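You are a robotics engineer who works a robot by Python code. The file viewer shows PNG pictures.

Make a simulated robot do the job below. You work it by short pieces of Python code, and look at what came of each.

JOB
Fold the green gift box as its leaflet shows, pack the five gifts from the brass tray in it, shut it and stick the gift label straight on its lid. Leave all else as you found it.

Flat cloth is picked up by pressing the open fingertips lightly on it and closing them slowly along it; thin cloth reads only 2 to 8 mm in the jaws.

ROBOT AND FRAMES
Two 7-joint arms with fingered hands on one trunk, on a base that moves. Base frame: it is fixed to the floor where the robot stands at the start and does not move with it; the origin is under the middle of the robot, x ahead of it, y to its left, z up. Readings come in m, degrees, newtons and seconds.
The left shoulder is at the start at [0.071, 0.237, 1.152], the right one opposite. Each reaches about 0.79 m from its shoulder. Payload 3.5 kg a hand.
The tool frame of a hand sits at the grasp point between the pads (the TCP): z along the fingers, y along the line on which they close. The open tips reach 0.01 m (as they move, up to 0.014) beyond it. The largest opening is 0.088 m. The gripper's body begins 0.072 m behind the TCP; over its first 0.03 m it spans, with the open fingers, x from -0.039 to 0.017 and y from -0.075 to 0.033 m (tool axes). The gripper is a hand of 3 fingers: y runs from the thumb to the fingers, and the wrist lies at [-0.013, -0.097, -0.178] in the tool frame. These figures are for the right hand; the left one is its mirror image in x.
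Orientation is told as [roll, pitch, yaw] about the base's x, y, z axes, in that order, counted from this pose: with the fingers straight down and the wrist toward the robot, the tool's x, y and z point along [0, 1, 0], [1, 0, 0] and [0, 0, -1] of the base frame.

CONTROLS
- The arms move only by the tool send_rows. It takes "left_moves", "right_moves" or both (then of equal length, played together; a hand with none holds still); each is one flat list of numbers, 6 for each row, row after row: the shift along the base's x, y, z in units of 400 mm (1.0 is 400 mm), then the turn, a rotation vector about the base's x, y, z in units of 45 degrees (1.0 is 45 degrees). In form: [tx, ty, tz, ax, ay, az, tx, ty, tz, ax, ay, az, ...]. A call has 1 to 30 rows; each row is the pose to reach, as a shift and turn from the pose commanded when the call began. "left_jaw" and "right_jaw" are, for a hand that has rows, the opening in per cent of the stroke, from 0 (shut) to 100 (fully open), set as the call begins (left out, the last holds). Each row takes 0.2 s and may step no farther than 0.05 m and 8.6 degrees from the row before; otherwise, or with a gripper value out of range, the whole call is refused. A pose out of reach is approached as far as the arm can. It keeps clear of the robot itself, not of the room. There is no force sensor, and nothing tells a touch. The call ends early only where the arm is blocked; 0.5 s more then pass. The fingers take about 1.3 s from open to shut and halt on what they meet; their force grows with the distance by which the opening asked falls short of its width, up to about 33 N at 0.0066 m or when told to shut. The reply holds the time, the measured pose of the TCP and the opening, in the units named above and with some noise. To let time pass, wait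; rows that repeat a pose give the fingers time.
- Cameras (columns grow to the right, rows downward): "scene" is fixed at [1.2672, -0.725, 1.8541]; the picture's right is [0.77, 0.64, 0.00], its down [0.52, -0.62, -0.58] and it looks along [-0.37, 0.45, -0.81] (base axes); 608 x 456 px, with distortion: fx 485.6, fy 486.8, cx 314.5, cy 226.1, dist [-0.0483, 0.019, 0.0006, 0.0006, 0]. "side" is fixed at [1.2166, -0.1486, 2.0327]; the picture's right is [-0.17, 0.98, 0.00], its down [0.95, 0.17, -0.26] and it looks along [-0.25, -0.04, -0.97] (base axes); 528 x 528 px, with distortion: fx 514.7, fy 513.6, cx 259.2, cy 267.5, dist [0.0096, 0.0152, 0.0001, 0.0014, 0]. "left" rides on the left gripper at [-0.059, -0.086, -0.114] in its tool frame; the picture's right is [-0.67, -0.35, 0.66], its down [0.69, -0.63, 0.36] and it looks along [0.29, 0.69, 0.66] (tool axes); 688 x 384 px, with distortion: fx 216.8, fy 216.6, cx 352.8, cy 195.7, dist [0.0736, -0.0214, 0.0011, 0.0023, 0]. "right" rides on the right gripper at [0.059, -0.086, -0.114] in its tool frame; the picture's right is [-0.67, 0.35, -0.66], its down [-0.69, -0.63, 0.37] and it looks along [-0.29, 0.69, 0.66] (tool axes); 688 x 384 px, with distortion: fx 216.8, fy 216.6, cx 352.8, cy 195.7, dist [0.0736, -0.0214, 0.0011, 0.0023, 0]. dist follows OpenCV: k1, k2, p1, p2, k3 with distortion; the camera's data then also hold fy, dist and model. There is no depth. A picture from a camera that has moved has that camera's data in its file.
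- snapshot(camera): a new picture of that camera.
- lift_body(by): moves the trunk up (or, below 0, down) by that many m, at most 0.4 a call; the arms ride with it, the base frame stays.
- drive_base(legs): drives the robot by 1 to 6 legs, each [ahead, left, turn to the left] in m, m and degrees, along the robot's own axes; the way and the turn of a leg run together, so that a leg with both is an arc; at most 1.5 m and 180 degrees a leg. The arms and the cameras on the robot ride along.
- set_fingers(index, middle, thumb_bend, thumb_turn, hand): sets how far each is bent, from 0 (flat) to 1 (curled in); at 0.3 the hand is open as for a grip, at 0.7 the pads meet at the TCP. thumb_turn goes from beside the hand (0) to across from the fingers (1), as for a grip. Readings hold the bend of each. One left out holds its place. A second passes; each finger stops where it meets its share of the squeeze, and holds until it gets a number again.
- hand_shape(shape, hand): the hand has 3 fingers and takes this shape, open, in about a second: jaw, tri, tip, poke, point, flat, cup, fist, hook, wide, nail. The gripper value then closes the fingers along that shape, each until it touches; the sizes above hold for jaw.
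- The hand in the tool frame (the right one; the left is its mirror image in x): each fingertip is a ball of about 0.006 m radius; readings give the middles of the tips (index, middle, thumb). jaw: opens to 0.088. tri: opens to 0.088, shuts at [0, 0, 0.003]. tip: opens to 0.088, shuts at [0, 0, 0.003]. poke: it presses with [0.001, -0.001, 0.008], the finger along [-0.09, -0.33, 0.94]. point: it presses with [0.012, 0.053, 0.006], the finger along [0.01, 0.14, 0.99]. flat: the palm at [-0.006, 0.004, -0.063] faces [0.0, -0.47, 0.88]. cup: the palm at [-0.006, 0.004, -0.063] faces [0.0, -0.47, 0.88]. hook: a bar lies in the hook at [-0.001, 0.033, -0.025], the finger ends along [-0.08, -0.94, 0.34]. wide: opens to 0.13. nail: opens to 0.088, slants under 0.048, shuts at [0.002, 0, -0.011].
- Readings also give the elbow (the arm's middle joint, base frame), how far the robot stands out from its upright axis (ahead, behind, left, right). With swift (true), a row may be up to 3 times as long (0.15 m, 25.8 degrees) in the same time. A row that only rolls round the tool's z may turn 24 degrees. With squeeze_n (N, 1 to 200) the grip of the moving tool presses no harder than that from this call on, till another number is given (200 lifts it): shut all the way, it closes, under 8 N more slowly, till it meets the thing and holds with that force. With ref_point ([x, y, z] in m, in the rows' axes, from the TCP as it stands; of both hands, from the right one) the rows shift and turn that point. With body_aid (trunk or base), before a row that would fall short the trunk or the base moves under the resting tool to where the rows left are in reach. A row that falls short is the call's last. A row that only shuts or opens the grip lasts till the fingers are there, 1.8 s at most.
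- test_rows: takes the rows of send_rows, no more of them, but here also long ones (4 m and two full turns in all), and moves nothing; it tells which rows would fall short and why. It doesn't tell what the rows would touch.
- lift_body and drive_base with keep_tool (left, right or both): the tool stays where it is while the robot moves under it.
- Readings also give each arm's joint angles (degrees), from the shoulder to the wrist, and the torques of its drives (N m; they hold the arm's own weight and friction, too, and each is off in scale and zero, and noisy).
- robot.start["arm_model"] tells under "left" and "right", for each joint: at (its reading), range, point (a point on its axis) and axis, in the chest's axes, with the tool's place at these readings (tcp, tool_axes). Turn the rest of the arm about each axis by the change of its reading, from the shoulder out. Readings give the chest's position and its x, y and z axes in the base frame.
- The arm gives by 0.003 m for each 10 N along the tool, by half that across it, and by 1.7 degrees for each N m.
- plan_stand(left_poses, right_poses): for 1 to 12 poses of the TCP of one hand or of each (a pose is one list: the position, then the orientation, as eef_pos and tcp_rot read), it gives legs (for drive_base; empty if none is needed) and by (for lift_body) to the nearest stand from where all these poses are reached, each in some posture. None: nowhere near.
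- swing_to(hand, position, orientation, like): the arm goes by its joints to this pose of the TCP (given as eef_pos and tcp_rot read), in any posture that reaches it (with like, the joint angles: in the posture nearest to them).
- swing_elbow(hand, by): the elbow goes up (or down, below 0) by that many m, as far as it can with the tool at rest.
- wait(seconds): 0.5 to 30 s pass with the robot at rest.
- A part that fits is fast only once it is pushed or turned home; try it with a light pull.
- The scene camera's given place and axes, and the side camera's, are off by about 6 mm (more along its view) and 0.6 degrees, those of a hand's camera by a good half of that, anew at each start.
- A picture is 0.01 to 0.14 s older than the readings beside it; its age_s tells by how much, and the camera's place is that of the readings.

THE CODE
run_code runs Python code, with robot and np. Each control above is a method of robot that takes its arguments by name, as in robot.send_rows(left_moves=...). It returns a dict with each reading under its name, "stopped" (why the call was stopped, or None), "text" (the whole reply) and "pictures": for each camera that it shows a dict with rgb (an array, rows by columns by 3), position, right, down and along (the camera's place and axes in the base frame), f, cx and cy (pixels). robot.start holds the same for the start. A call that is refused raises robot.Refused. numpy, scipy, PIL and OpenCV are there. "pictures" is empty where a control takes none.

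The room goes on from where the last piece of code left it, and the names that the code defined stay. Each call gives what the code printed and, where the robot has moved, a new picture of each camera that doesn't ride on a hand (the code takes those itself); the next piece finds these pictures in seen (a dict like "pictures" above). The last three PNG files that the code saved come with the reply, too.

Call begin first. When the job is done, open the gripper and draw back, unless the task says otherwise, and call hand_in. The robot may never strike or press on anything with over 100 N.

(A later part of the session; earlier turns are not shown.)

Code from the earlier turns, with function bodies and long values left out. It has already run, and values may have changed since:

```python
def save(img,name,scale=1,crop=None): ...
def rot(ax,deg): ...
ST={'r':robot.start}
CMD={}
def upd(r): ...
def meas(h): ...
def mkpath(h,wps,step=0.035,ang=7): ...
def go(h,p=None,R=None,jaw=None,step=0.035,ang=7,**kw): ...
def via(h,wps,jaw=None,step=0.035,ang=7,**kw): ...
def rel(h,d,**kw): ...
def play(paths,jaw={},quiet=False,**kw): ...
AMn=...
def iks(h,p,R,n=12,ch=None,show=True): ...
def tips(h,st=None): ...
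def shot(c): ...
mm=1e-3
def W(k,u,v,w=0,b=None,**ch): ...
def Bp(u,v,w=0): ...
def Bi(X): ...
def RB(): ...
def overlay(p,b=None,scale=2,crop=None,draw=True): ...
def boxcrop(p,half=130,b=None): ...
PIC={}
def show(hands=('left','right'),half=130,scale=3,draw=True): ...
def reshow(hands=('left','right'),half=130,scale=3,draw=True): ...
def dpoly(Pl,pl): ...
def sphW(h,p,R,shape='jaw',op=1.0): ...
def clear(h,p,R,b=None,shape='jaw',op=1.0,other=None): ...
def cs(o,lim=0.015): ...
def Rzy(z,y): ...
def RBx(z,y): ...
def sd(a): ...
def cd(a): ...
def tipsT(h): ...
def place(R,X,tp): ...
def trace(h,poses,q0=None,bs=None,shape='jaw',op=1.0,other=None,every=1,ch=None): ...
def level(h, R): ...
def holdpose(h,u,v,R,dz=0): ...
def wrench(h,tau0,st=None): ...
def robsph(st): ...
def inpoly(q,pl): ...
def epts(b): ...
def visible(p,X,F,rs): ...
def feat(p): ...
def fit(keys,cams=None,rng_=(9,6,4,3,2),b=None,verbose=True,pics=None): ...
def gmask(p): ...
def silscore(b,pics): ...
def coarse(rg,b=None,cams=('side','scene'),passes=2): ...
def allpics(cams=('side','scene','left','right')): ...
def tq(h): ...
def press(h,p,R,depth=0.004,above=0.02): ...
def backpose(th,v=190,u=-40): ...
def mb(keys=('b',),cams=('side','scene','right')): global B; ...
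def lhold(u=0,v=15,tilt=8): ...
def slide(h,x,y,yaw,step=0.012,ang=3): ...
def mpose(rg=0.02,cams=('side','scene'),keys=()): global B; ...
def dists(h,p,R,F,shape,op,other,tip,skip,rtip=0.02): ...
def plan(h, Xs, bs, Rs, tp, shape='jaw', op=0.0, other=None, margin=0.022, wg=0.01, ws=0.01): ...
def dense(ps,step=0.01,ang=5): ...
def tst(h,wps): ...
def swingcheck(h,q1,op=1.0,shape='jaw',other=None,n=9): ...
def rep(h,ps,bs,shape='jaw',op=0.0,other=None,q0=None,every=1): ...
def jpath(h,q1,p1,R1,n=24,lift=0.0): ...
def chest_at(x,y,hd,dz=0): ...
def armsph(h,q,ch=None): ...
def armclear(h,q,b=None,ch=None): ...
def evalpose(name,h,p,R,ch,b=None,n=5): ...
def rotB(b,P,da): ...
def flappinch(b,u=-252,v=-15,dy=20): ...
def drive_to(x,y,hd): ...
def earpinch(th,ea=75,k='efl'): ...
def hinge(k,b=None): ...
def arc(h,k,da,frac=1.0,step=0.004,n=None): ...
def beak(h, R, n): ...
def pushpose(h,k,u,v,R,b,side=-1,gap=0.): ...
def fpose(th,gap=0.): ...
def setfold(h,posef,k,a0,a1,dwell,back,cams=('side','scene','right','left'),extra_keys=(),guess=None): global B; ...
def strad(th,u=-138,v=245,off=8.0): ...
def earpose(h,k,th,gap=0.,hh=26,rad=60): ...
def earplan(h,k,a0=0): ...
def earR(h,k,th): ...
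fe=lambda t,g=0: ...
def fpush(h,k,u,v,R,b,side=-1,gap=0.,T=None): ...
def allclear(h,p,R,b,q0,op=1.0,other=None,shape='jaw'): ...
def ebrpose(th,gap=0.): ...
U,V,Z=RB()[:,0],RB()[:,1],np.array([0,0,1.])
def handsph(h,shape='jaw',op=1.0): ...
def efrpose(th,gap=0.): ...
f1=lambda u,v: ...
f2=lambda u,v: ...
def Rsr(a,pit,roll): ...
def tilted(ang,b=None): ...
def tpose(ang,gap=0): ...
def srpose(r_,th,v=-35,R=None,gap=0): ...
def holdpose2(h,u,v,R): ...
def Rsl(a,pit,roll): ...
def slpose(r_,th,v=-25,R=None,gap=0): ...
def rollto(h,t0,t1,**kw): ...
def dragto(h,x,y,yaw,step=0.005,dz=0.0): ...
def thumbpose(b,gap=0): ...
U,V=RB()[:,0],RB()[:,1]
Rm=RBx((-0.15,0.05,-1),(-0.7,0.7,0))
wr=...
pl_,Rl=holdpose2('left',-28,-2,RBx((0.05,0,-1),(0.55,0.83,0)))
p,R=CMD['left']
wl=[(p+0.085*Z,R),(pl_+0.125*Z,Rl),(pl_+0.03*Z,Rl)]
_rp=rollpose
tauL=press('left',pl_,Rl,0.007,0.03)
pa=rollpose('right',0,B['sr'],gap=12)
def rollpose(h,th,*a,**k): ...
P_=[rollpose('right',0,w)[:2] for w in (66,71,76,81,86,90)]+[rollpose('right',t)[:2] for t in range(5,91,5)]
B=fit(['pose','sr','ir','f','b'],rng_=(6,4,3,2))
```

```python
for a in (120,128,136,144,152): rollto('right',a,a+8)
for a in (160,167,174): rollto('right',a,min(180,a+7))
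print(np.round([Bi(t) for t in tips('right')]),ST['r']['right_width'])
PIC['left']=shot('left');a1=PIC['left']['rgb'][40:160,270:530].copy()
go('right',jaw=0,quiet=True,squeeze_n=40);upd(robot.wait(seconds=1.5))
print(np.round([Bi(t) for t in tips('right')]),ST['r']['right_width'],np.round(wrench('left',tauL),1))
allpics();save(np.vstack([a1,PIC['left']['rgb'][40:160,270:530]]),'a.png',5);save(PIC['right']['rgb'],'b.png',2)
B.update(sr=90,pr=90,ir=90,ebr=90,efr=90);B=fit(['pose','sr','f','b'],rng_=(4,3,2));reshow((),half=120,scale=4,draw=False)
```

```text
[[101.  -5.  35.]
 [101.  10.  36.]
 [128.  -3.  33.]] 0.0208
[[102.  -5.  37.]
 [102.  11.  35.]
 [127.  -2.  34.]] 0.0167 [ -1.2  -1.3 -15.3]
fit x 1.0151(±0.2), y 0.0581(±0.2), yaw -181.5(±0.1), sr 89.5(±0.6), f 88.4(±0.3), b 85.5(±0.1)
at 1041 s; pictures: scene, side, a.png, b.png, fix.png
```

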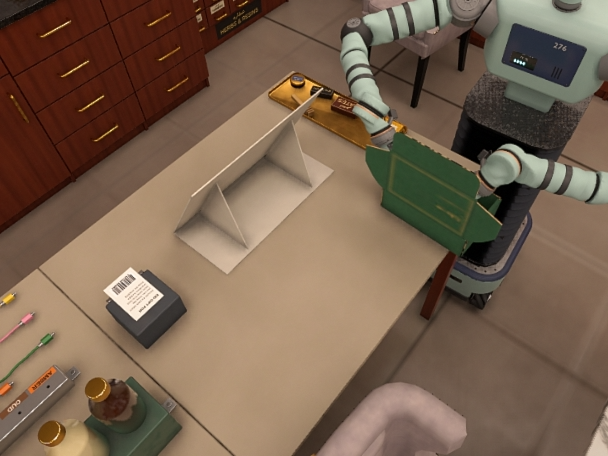

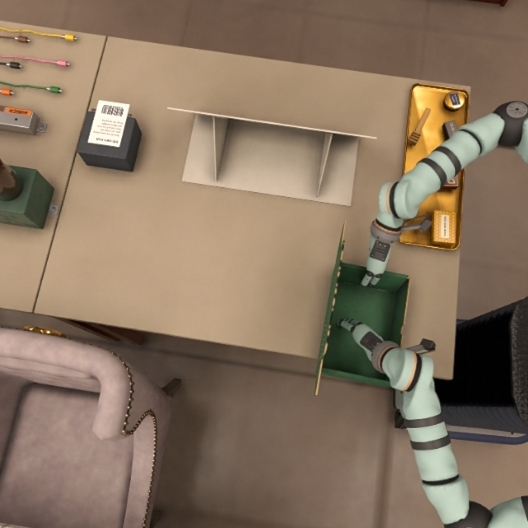

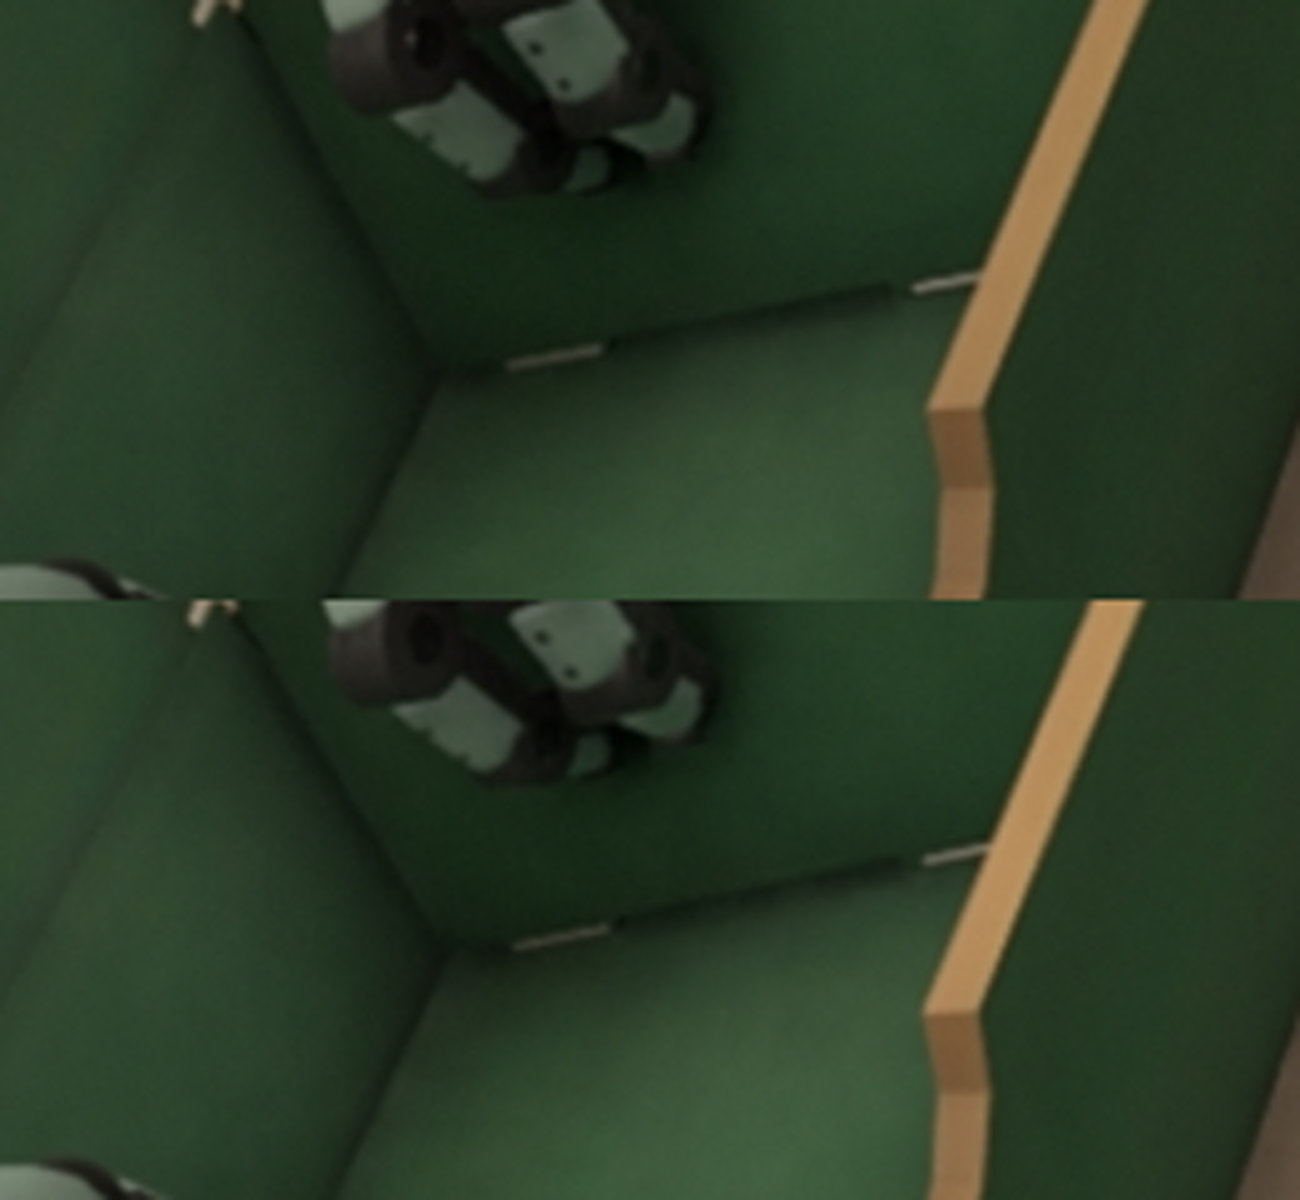

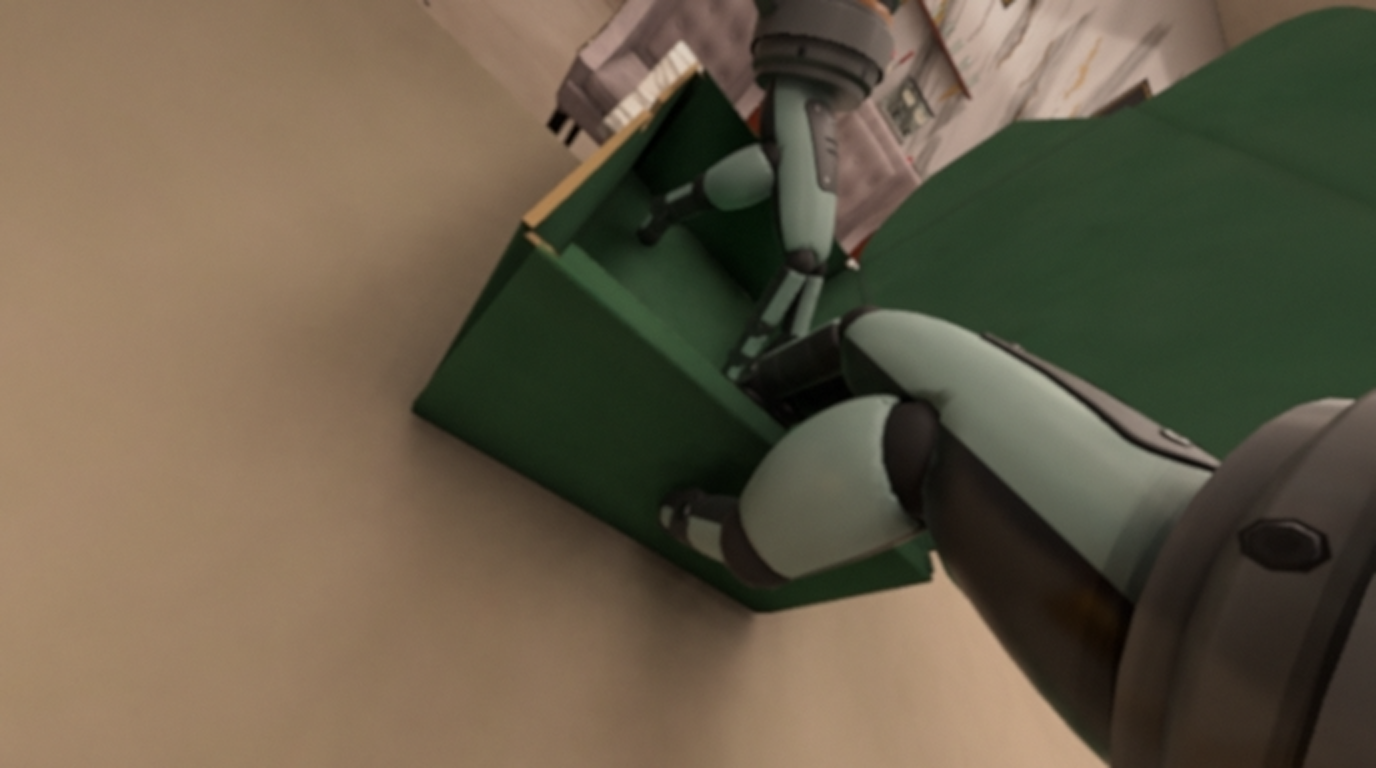

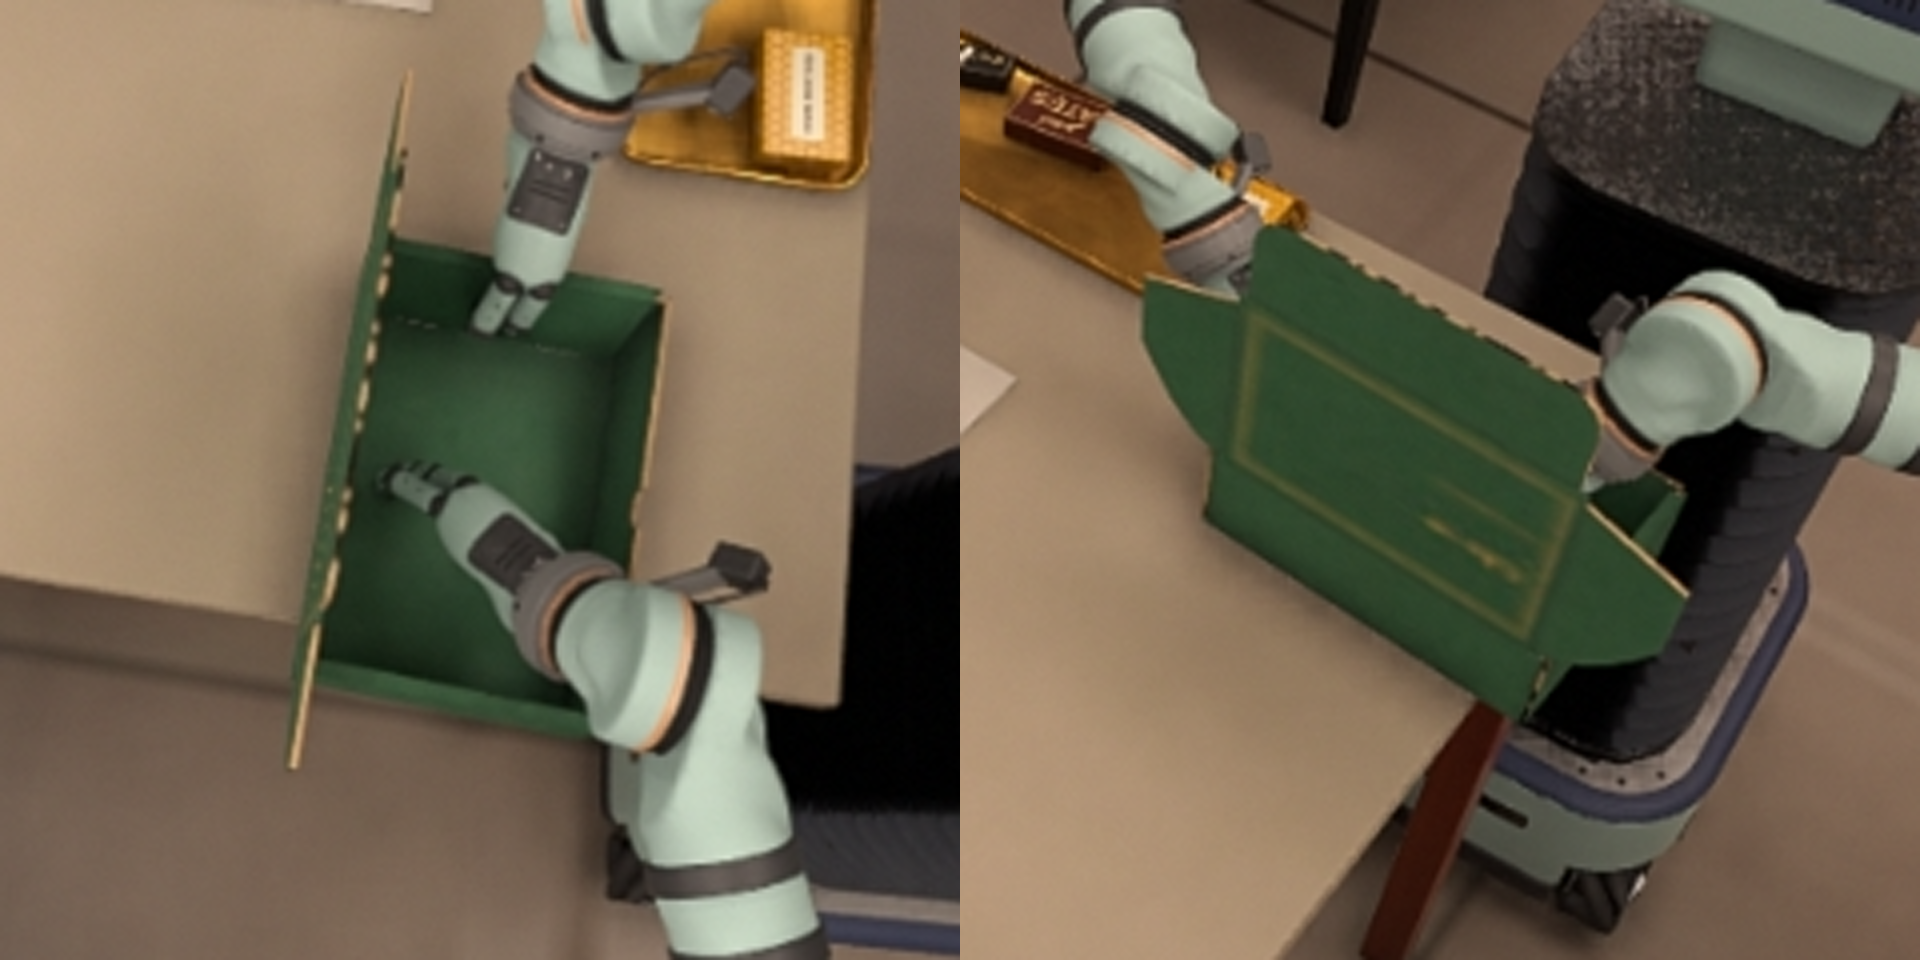

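```python
upd(robot.wait(seconds=1));print(np.round([Bi(t) for t in tips('right')]),ST['r']['right_width'],ST['r']['right_bend'])
a1=PIC['left']['rgb'][40:160,270:530].copy()
go('right',jaw=0,quiet=True,squeeze_n=200);upd(robot.wait(seconds=1.5))
print(np.round([Bi(t) for t in tips('right')]),ST['r']['right_width'],ST['r']['right_bend'])
PIC['left']=shot('left');save(np.vstack([a1,PIC['left']['rgb'][40:160,270:530]]),'a.png',5)
```

```text
[[108.  -5.  36.]
 [108.  11.  38.]
 [129.  -3.  35.]] 0.0149 [0.69, 0.65, 0.64, 1.0]
[[111.  -3.  35.]
 [111.  10.  36.]
 [128.  -1.  34.]] 0.0114 [0.7, 0.68, 0.65, 1.0]
at 1047 s; pictures: scene, side, a.png
```

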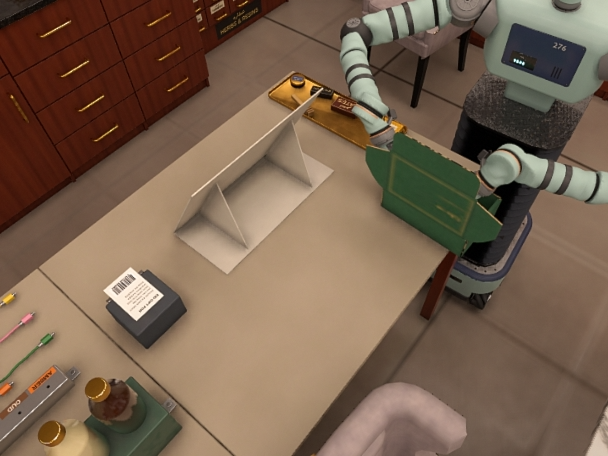

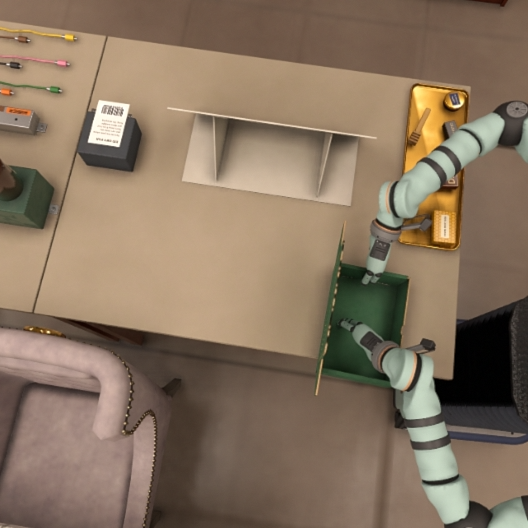

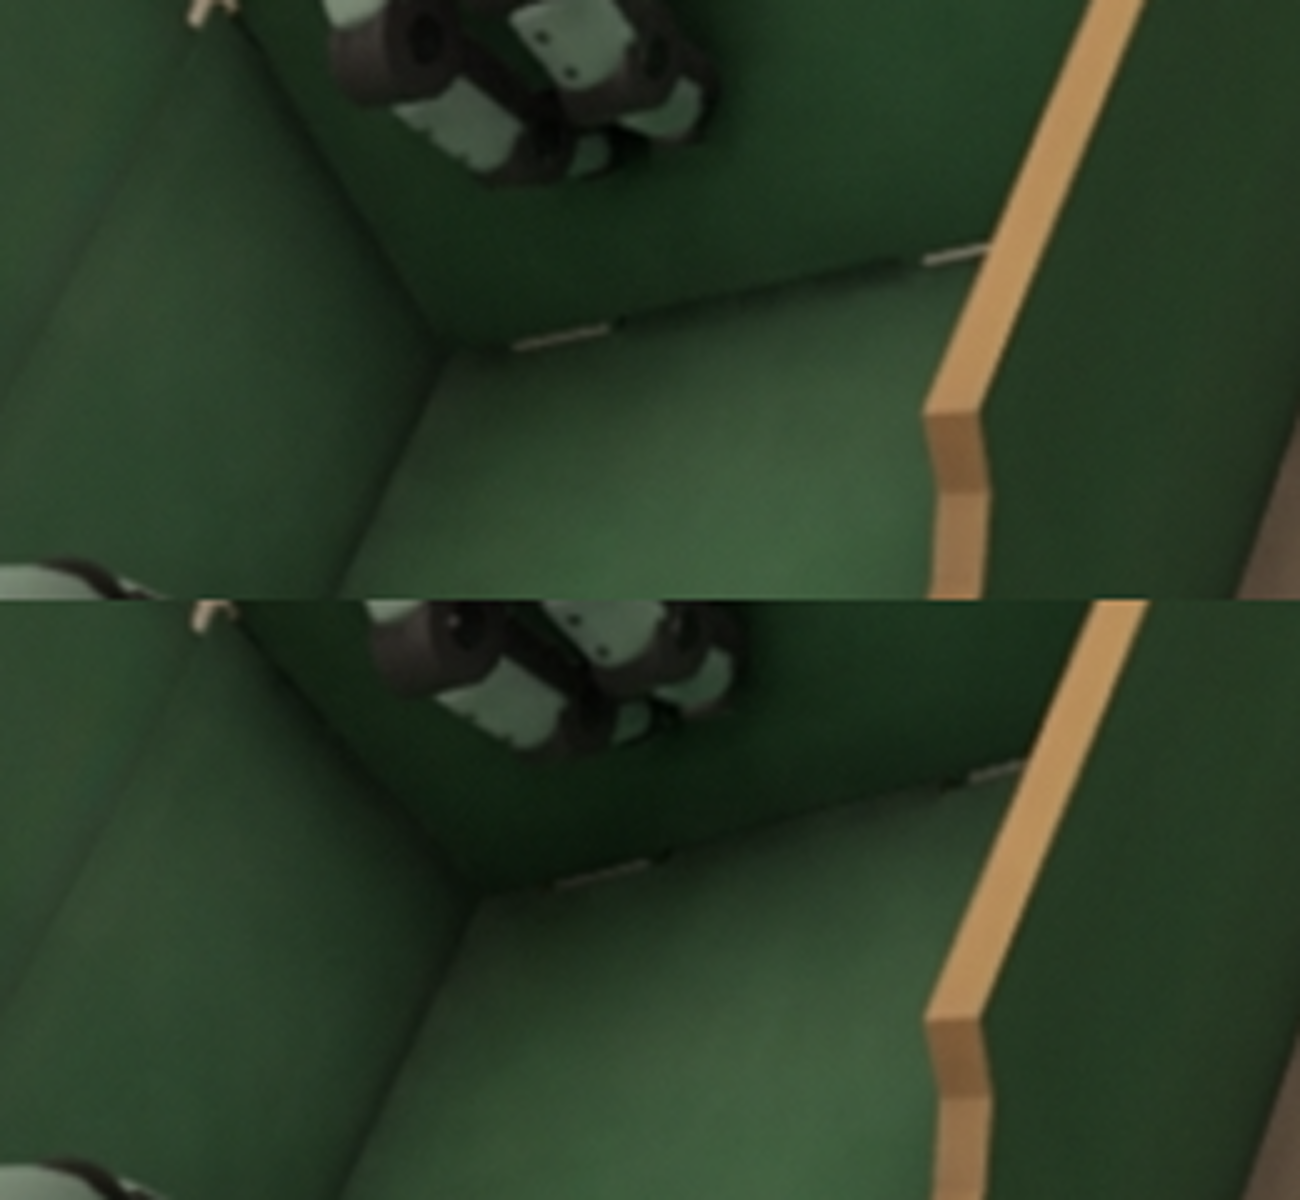

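```python
upd(robot.wait(seconds=10))
a1=PIC['left']['rgb'][40:160,270:530].copy()
go('right',jaw=50,quiet=True,squeeze_n=20);upd(robot.wait(seconds=1.0))
p,R=CMD['right'];via('right',[(p+0.07*Z+0.004*U,R)],step=0.015)
allpics();save(np.vstack([a1,PIC['left']['rgb'][40:160,270:530]]),'a.png',5)
B=fit(['pose','sr','sl','f','b'],rng_=(4,3,2));reshow(('right',),half=120,scale=4,draw=False)
```

```text
right [0.8917 0.0614 0.9574] [-0.4, -8.8, -11.0] w 0.0429 err [-1.6 -0.2  5.1] 0.5 q [ 61  68 -49 103 124 -63 -19]
fit x 1.0149(±0.2), y 0.0576(±0.2), yaw -181.4(±0.1), sr 89.9(±0.5), sl 87.1(±0.5), f 88.2(±0.3), b 85.8(±0.1)
at 1064 s; pictures: scene, side, a.png, fix.png, right.png
```

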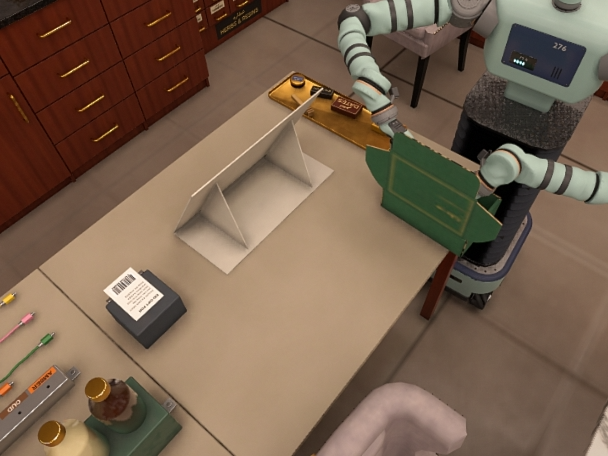

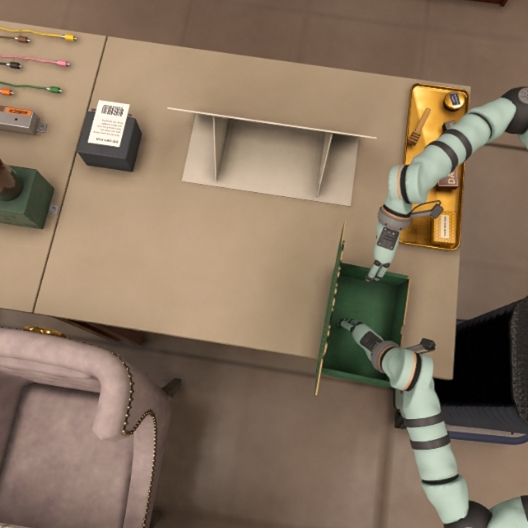

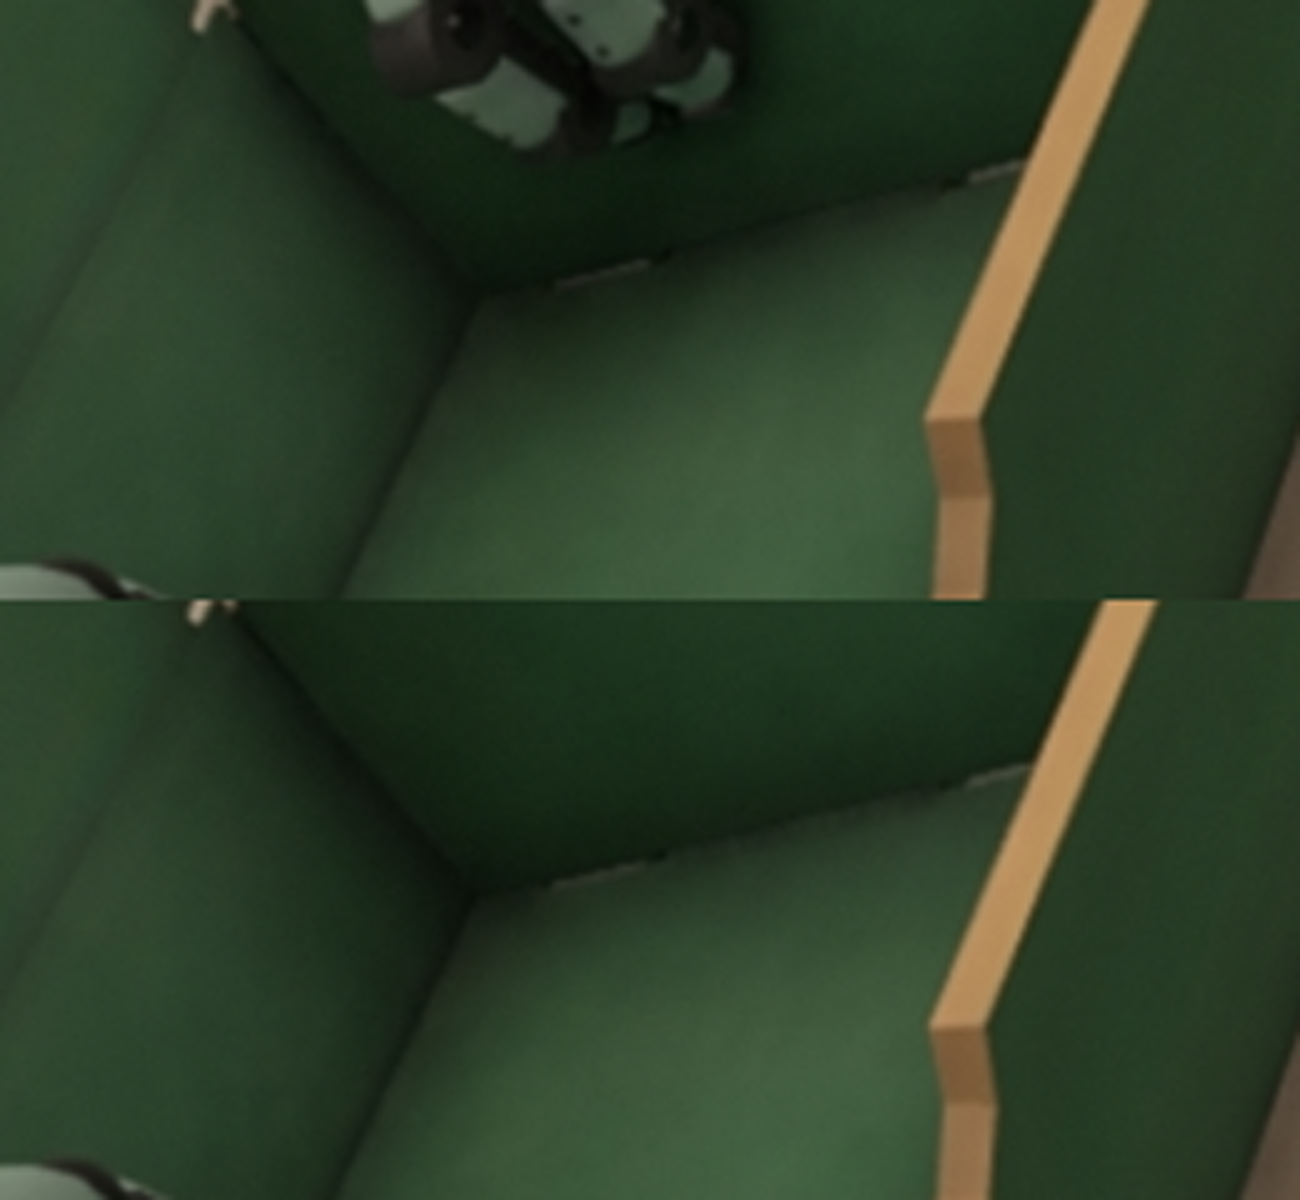

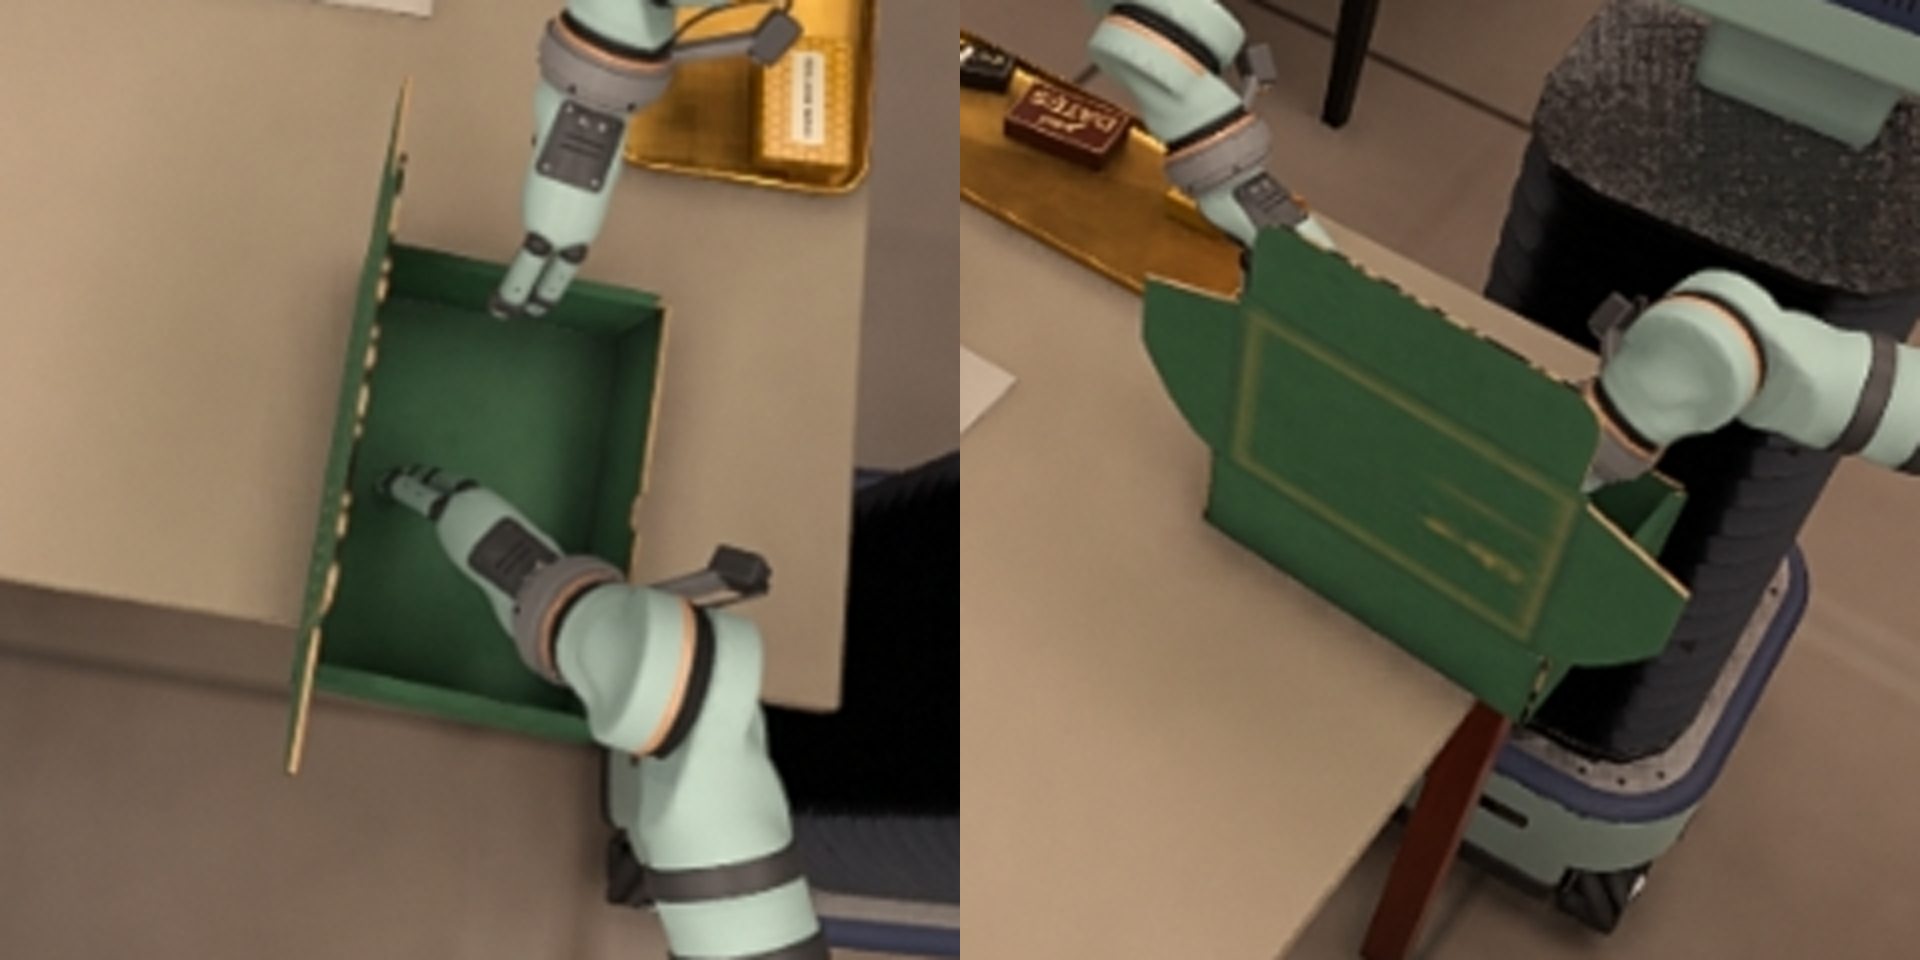

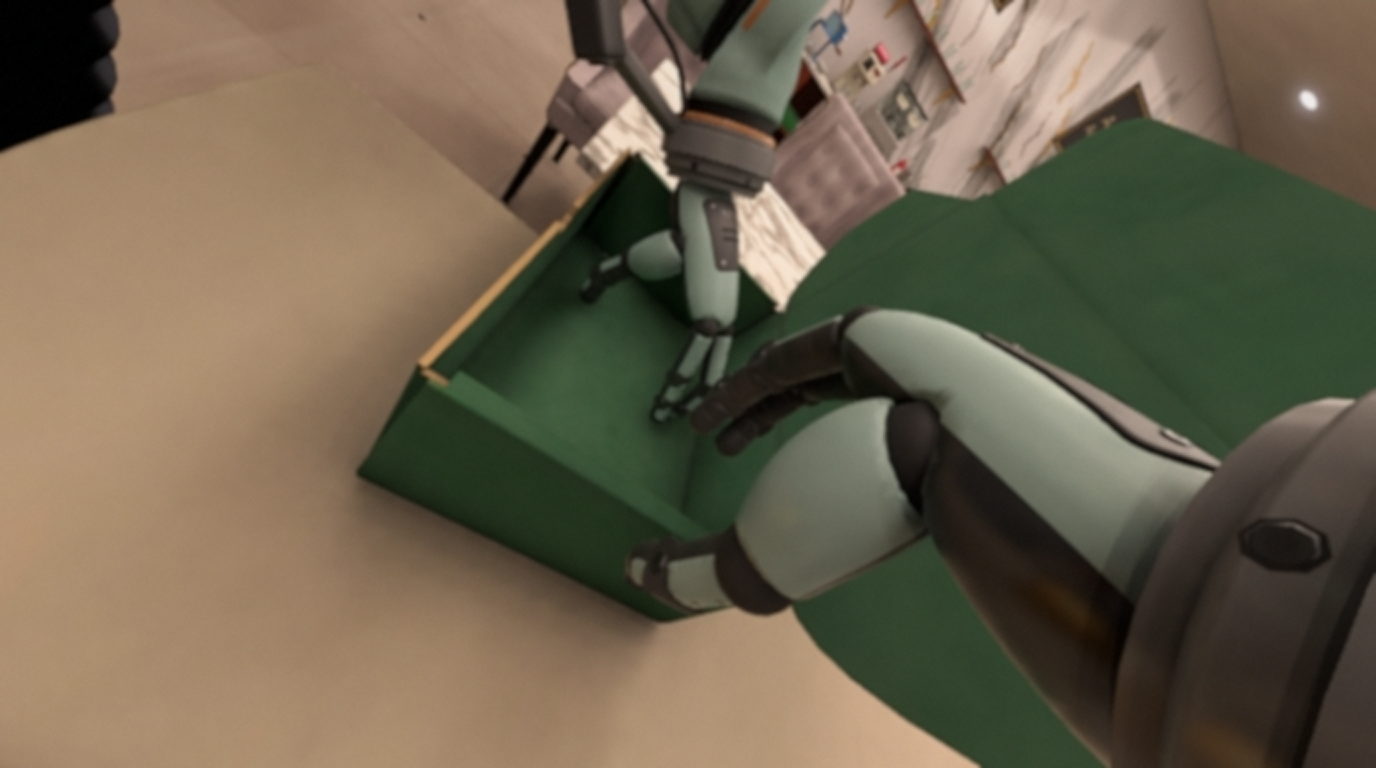

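```python
B.update(sl=89,sr=90);U,V=RB()[:,0],RB()[:,1]
def tuckpose(th,a=22,r_=50,d=22,gap=0,lid=8,bw=89,uu=88,h='right'):
    sg=1 if h=='right' else -1
    b=dict(B,b=bw,lid=lid,t=th)
    T=W('lid',sg*(uu-2),305-d,6.5+gap,b=b);F=W('t',sg*uu,305+r_,-9-gap,b=b)
    y=(F-T);dist=np.linalg.norm(y);y/=dist;z=-sg*cd(a)*U+sd(a)*V;z-=y*(z@y);z/=np.linalg.norm(z)
    R=np.array([np.cross(y,z),y,z]).T
    R=R@rot('z',sg*np.degrees(0.005/dist))
    op=(dist*1000-12.5)/87*100
    return T-R@np.array([0,-dist/2,0.004]),R,op,b
O=sphW('left',*meas('left'));q=np.array(ST['r']['right_joint angles'])
for a in (22,32):
  q=np.array([40,50,-10,80,140,-80,-40.])
  for th in (0,25,50,75,100):
    p,R,op,b=tuckpose(th,a)
    q,e,o=allclear('right',p,R,b,q,op=op/100,other=O);print(a,th,round(op),np.round(Bi(p)),np.round(q).astype(int),round(e,3),cs(o,0.04))
print(AMn['right']['rg'].T)
```

```text
22 0 70 [ 92.  61. 240.] [ 33  13  10  93 139 -55 -58] 0.0 {'lid': 0, 't': -7, 'dr': 4, 'Atable': 12, 'Atray': -24}
22 25 68 [ 92.  50. 238.] [ 37   6  19  85 148 -78 -67] 0.0 {'lid': 0, 't': -6, 'dr': 5, 'Atable': 6, 'Atray': -26}
22 50 62 [ 92.  41. 232.] [  44    4   25   73  159 -104  -71] 0.0 {'lid': 0, 't': -4, 'dr': 5, 'Atable': 11, 'Atray': -26}
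22 75 53 [ 92.  36. 223.] [  54    4   37   59  161 -142  -61] 0.094 {'lid': 0, 't': -2, 'dr': 2, 'lfs': 15, 'Atray': 8, 'Alfs': 14}
22 100 43 [ 91.  35. 213.] [  63   43  -20   41  161 -159  -77] 0.568 {'lid': 0, 't': 0, 'dr': -3, 'lf4': 33, 'lfs': -13, 'Alf2': 2, 'Alf3': -48, 'Alf4': -39, 'Alfs': -30}
32 0 70 [ 92.  60. 240.] [ 29  10   9 100 128 -43 -61] 0.0 {'lid': 0, 't': -7, 'dr': 7, 'Atable': 11, 'Atray': -20}
32 25 68 [ 92.  50. 238.] [ 33   2  18  92 142 -67 -76] 0.0 {'lid': 0, 't': -8, 'dr': 9, 'Atable': 5, 'Atray': -33}
32 50 62 [ 92.  41. 232.] [ 40   1  25  79 156 -94 -81] 0.0 {'lid': 0, 't': -7, 'efr': 33, 'sr': 26, 'pr': 26, 'ir': 32, 'dr': 8, 'Atable': 6, 'Atray': -29}
32 75 53 [ 92.  35. 223.] [  53    0   40   63  161 -136  -68] 0.062 {'lid': 0, 't': -4, 'ebr': 33, 'sr': 28, 'pr': 28, 'ir': 36, 'dr': 4, 'lfs': 32, 'Atable': 36, 'Atray': 1, 'Alfs': 32}
32 100 43 [ 91.  34. 213.] [  60   40  -15   41  161 -158  -78] 0.549 {'lid': 0, 't': -1, 'dr': -3, 'lfs': -9, 'Alf2': -16, 'Alf3': -48, 'Alf4': -19, 'Alfs': -27}
[[ -66.  -23. -147.    2. -164. -164. -172.]
 [ 170.  147.  147.  144.  164.  164.  172.]]
at 1064 s; pictures: none, as the robot has not moved
```

```python
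def tuckpose(th,a=15,r_=50,d=22,gap=0,lid=8,bw=89,uu=88,h='right',pit=0,du=0):
    sg=1 if h=='right' else -1
    b=dict(B,b=bw,lid=lid,t=th)
    F=W('lid',sg*(uu-du),305-d,6.5+gap,b=b);T=W('t',sg*uu,305+r_,-9-gap,b=b)
    y=(F-T);dist=np.linalg.norm(y);y/=dist;z=-sg*cd(a)*U+sd(a)*V-sd(pit)*Z;z-=y*(z@y);z/=np.linalg.norm(z)
    R=np.array([np.cross(y,z),y,z]).T
    R=R@rot('z',sg*np.degrees(0.005/dist))
    op=(dist*1000-12.5)/87*100
    return T-R@np.array([0,-dist/2,0.004]),R,op,b
for h in ('right','left'):
  for a in (20,):
    for th in (0,50,100):
        p,R,op,b=tuckpose(th,a,h=h)
        print(h,a,th,round(op),np.round(Bi(p)),cs(clear(h,p,R,b,'jaw',op/100),0.03))
        for x in iks(h,p,R,10,show=False)[:3]: print('     ',np.round(x[0]).astype(int),round(x[1]),np.round(x[2],2),cs(armclear(h,x[0],b),0.04))
```

```text
right 20 0 70 [ 91.  57. 240.] {'lid': -1, 't': -7, 'dr': 4}
      [ 73  72 -52 100 -78  61 -41] 44 [0.57 0.28 1.16] {}
      [  52   34    1   98  119 -118 -157] 15 [0.68 0.25 0.99] {}
      [ 87  77 -73 100 145 -51 161] 11 [0.57 0.28 1.21] {}
right 20 50 62 [ 91.  37. 230.] {'lid': -1, 't': -7, 'dr': 1}
      [ 61  78 -50 116 -95  28 -39] 28 [0.54 0.31 1.14] {}
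      [ 88  84 -86 116 111 -11 142] 28 [0.55 0.31 1.21] {}
      [ 117   80 -122  116 -115   -8   12] 25 [0.58 0.3  1.28] {}
right 20 100 43 [ 92.  33. 209.] {'lid': -6, 't': -3, 'dr': -8}
      [ 33  55 -19 113  86 -33 110] 31 [0.57 0.34 1.  ] {}
      [  43   70  -39  114 -106   12  -70] 30 [0.54 0.33 1.07] {}
      [ 64  79 -67 115 -66  -6 -92] 29 [0.54 0.31 1.14] {}
left 20 0 70 [-91.  57. 240.] {'lid': -1, 't': -7, 'dl': 4}
      [ 85  56 -62  85 -73  65 -52] 59 [1.44 0.28 1.16] {}
      [ 88  57 -67  85 145 -63 161] 11 [1.44 0.28 1.18] {}
      [ 130  -12  138   84  -17 -132  119] 9 [1.1  0.28 1.25] {}
left 20 50 62 [-91.  37. 230.] {'lid': -1, 't': -7, 'dl': 1}
      [ 71  61 -57 103 -87  35 -56] 41 [1.48 0.32 1.12] {}
      [ 73  62 -59 103 113 -33 141] 31 [1.48 0.32 1.13] {}
      [ 119   61 -124  103 -122  -19   30] 23 [1.43 0.31 1.29] {}
left 20 100 43 [-92.  33. 209.] {'lid': -6, 't': -3, 'dl': -8}
      [ 49  47 -33 101 100 -34  95] 43 [1.45 0.34 1.  ] {}
      [  59   57  -50  102  -77   18 -104] 42 [1.47 0.33 1.06] {}
      [  88   65  -92  102 -108  -15  -40] 42 [1.47 0.31 1.18] {}
at 1064 s; pictures: none, as the robot has not moved
```

```python
def tuckpose(th,al=0,r_=52,d=28,gap=0,lid=8,bw=89,ut=88,uf=90,h='right',sh=0):
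    sg=1 if h=='right' else -1
    b=dict(B,b=bw,lid=lid,t=th)
    F=W('lid',sg*uf,305-d,6.5+gap,b=b);T=W('t',sg*ut,305+r_,-9-gap,b=b)
    y=(F-T);dist=np.linalg.norm(y);y/=dist;z=-sg*U;z=z-y*(z@y);z/=np.linalg.norm(z)
    R=np.array([np.cross(y,z),y,z]).T@rot('y',sg*al)@rot('z',sg*np.degrees(0.005/dist))
    op=(dist*1000-12.5)/87*100
    return T-R@np.array([0,-dist/2,0.004])+sh*mm*sg*U,R,op,b
for th in (0,30,60,95):
    best=[]
    for al in (-20,-10,0,10,20,30):
        for ut,uf in ((88,90),(82,95),(72,95),(64,97)):
            p,R,op,b=tuckpose(th,al,ut=ut,uf=uf);o=clear('right',p,R,b,'jaw',op/100)
            best.append((min(o['lid'],o['t'],o['dr']-0.003),al,ut,uf,round(op),cs(o,0.012),np.round(RB().T@R[:,2],2)))
    best.sort(key=lambda x:-x[0]);print(th)
    for x in best[:4]: print('  ',x[1:])
```

```text
0
   (10, 88, 90, 79, {'lid': -1, 't': -4, 'dr': 0}, array([-0.98,  0.17, -0.04]))
   (10, 82, 95, 80, {'lid': -1, 't': -5, 'dr': 0}, array([-0.97,  0.16, -0.17]))
   (10, 72, 95, 83, {'lid': -1, 't': -7, 'dr': -1}, array([-0.95,  0.15, -0.28]))
   (20, 88, 90, 79, {'lid': -1, 't': -7, 'dr': 4}, array([-0.94,  0.34, -0.05]))
30
   (10, 88, 90, 76, {'lid': -1, 't': -5, 'dr': 0}, array([-0.98,  0.17,  0.02]))
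   (10, 82, 95, 77, {'lid': -1, 't': -5, 'dr': 0}, array([-0.97,  0.21, -0.11]))
   (0, 64, 97, 83, {'lid': -2, 't': -1, 'dr': -3}, array([-0.92,  0.1 , -0.37]))
   (10, 72, 95, 80, {'lid': -1, 't': -6, 'dr': 0}, array([-0.94,  0.24, -0.22]))
60
   (0, 64, 97, 75, {'lid': -1, 't': 1, 'dr': 0}, array([-0.91,  0.25, -0.34]))
   (10, 64, 97, 75, {'lid': -1, 't': -4, 'dr': 2}, array([-0.89,  0.39, -0.24]))
   (10, 72, 95, 71, {'lid': -1, 't': -4, 'dr': 1}, array([-0.94,  0.32, -0.15]))
   (0, 72, 95, 71, {'lid': -1, 't': 0, 'dr': -2}, array([-0.95,  0.18, -0.25]))
95
   (10, 64, 97, 61, {'lid': 0, 't': 1, 'dr': 3}, array([-0.85,  0.52, -0.08]))
   (0, 64, 97, 61, {'lid': 0, 't': 2, 'dr': 2}, array([-0.86,  0.45, -0.24]))
   (10, 72, 95, 56, {'lid': 0, 't': -1, 'dr': 2}, array([-0.91,  0.41, -0.02]))
   (-10, 64, 97, 61, {'lid': -1, 't': 2, 'dr': 0}, array([-0.85,  0.36, -0.39]))
at 1064 s; pictures: none, as the robot has not moved
```

```python
def dustpose(h,th,gap=0,hh=76,b0=None):
    sg=1 if h=='right' else -1;k='dr' if sg>0 else 'dl'
    b=dict(B,**{k:th});b.update(b0 or {})
    a=np.interp(th,[0,60,120],[12,16,16]);pit=18
    R=RBx((-sg*cd(a)*cd(pit),sd(a)*cd(pit),-sd(pit)),(sg*sd(a),cd(a),0.0))
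    r_=np.interp(th,[0,60,120],[48,52,48])
    p,R=fpush(h,k,sg*(109+r_),153+hh,R,b,gap=gap)
    return p-(np.array([-0.001,0,0.004]) if sg>0 else 0),R
pb=dustpose('right',0,14);pa=(pb[0]+0.04*U,pb[1])
p,R=CMD['right']
wr=[(p+0.04*Z+0.04*U,R),(Bp(205,-15,160),RBx((-0.4,0.1,-1),(-0.2,1,0))),(pa[0]-0.05*V,pa[1]),pa,pb]
q=rep('right',mkpath('right',wr,0.03),None,op=1,other=O,every=2)
ths=[0,20,40,60,80,100,120];P_=[dustpose('right',t) for t in ths];rep('right',P_,[dict(B,dr=t) for t in ths],op=1.0,other=O,q0=q);tst('right',wr+P_)
print(cs(clear('right',*pa),0.06))
```

```text
0 z [-0.15  0.03 -0.99] y [-0.97  0.17  0.16] [ 59  69 -44 102 128 -67 -20]  elb [0.56 0.29 1.11] {} {}
2 z [-0.18  0.02 -0.98] y [-0.94  0.28  0.17] [ 54  72 -36 104 128 -69 -13]  elb [0.54 0.31 1.11] {} {}
4 z [-0.22  0.02 -0.98] y [-0.85  0.48  0.2 ] [ 49  75 -32 109 119 -62   0]  elb [0.53 0.33 1.11] {} {}
6 z [-0.26  0.02 -0.96] y [-0.72  0.66  0.21] [ 45  79 -31 114 110 -55  16]  elb [0.52 0.34 1.12] {} {}
8 z [-0.3   0.04 -0.95] y [-0.55  0.81  0.21] [ 43  84 -30 119  99 -50  35]  elb [0.51 0.36 1.13] {} {}
10 z [-0.34  0.06 -0.94] y [-0.35  0.92  0.19] [ 42  87 -30 124  87 -51  58]  elb [0.51 0.37 1.14] {} {}
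12 z [-0.37  0.09 -0.92] y [-0.14  0.98  0.15] [ 40  88 -28 128  79 -56  80]  elb [0.5  0.37 1.15] {} {}
14 z [-0.56  0.1  -0.82] y [-0.04  0.99  0.15] [ 32  87 -24 126  76 -44  82]  elb [0.5  0.39 1.13] {} {}
16 z [-0.72  0.12 -0.68] y [0.05 0.99 0.12] [ 24  83 -20 123  73 -34  85]  elb [0.5  0.4  1.11] {} {}
18 z [-0.85  0.15 -0.51] y [0.14 0.99 0.07] [ 18  76 -16 121  69 -27  88]  elb [0.5  0.41 1.07] {} {}
20 z [-0.93  0.2  -0.31] y [0.21 0.98 0.  ] [ 14  67 -13 119  66 -22  91]  elb [0.51 0.42 1.02] {} {}
22 z [-0.93  0.2  -0.31] y [ 0.21  0.98 -0.  ] [ 26  68 -23 108  76 -19  81]  elb [0.53 0.38 1.04] {} {}
24 z [-0.93  0.2  -0.31] y [ 0.21  0.98 -0.  ] [ 28  58 -20 110  64 -29  92]  elb [0.55 0.36 1.  ] {'dr': 7} {}
0 z [-0.93  0.2  -0.31] y [ 0.21  0.98 -0.  ] [ 25  58 -18 113  62 -31  94]  elb [0.55 0.37 0.99] {'dr': -5} {}
1 z [-0.93  0.22 -0.31] y [0.23 0.97 0.  ] [ 21  56 -14 118  58 -34  99]  elb [0.55 0.39 0.98] {'dr': 2} {}
2 z [-0.92  0.24 -0.31] y [0.25 0.97 0.  ] [ 18  53 -11 123  54 -40 103]  elb [0.56 0.4  0.96] {'dr': 2} {}
3 z [-0.91  0.26 -0.31] y [ 0.28  0.96 -0.  ] [ 16  48 -10 127  49 -46 107]  elb [0.57 0.41 0.94] {'dr': 1} {}
4 z [-0.91  0.26 -0.31] y [ 0.28  0.96 -0.  ] [ 16  44 -10 129  47 -50 109]  elb [0.59 0.41 0.93] {'dr': 1} {}
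5 z [-0.91  0.26 -0.31] y [ 0.28  0.96 -0.  ] [ 18  40 -12 129  45 -53 109]  elb [0.6  0.4  0.92] {'dr': 0} {}
6 z [-0.91  0.26 -0.31] y [ 0.28  0.96 -0.  ] [ 20  37 -13 129  43 -56 110]  elb [0.62 0.39 0.91] {'dr': 0} {'Atray': 35}
every row is in reach
{'dr': 24, 'lf4': 55, 'lfs': 59}
at 1066 s; pictures: scene, side
```

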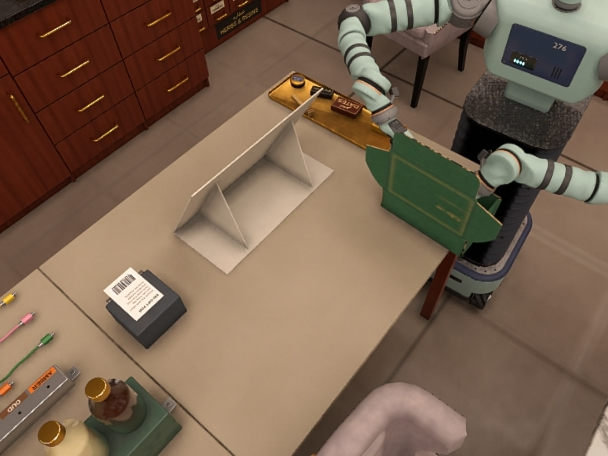

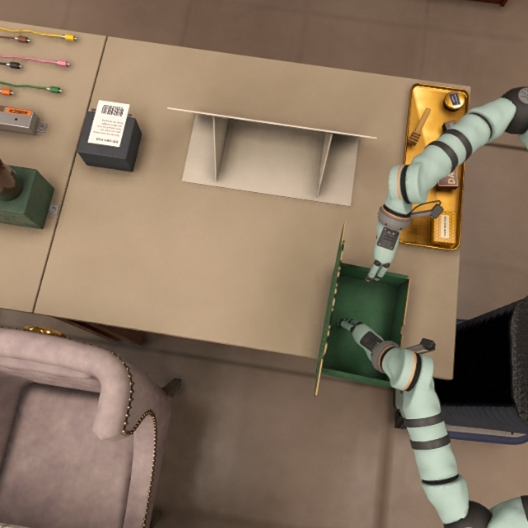

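```python
rel('left',[0,0,-0.002],quiet=True);print(np.round(wrench('left',tauL),1),np.round(tips('left')[:,2],4))
via('right',wr[:3],jaw=100,step=0.03,quiet=True);via('right',wr[3:],step=0.015)
r=play({'right':dense([CMD['right']]+[dustpose('right',t) for t in range(0,46,5)],0.005)[1:]},quiet=True)
allpics();B['dr']=30;B['lid']=6;B['b']=89;B=coarse({'lid':12,'dr':20});B=fit(['pose','lid','dr']);reshow(('right','left'),half=130)
```

```text
[ -3.2  -3.6 -22.2] [0.8605 0.8598 0.8591]
right [ 0.8632 -0.0022  0.9978] [71.7, -0.3, -102.8] w 0.0865 err [-1.1  0.2  4.6] 0.7 q [ 35  70 -35 111  46 -17 114]
coarse {'lid': 10.2, 'dr': 29.0}
fit x 1.0152(±0.2), y 0.0584(±0.2), yaw -181.6(±0.1), lid 11.2(±0.1), dr 21.7(±0.8)
at 1080 s; pictures: scene, side, fix.png, right.png, left.png
```

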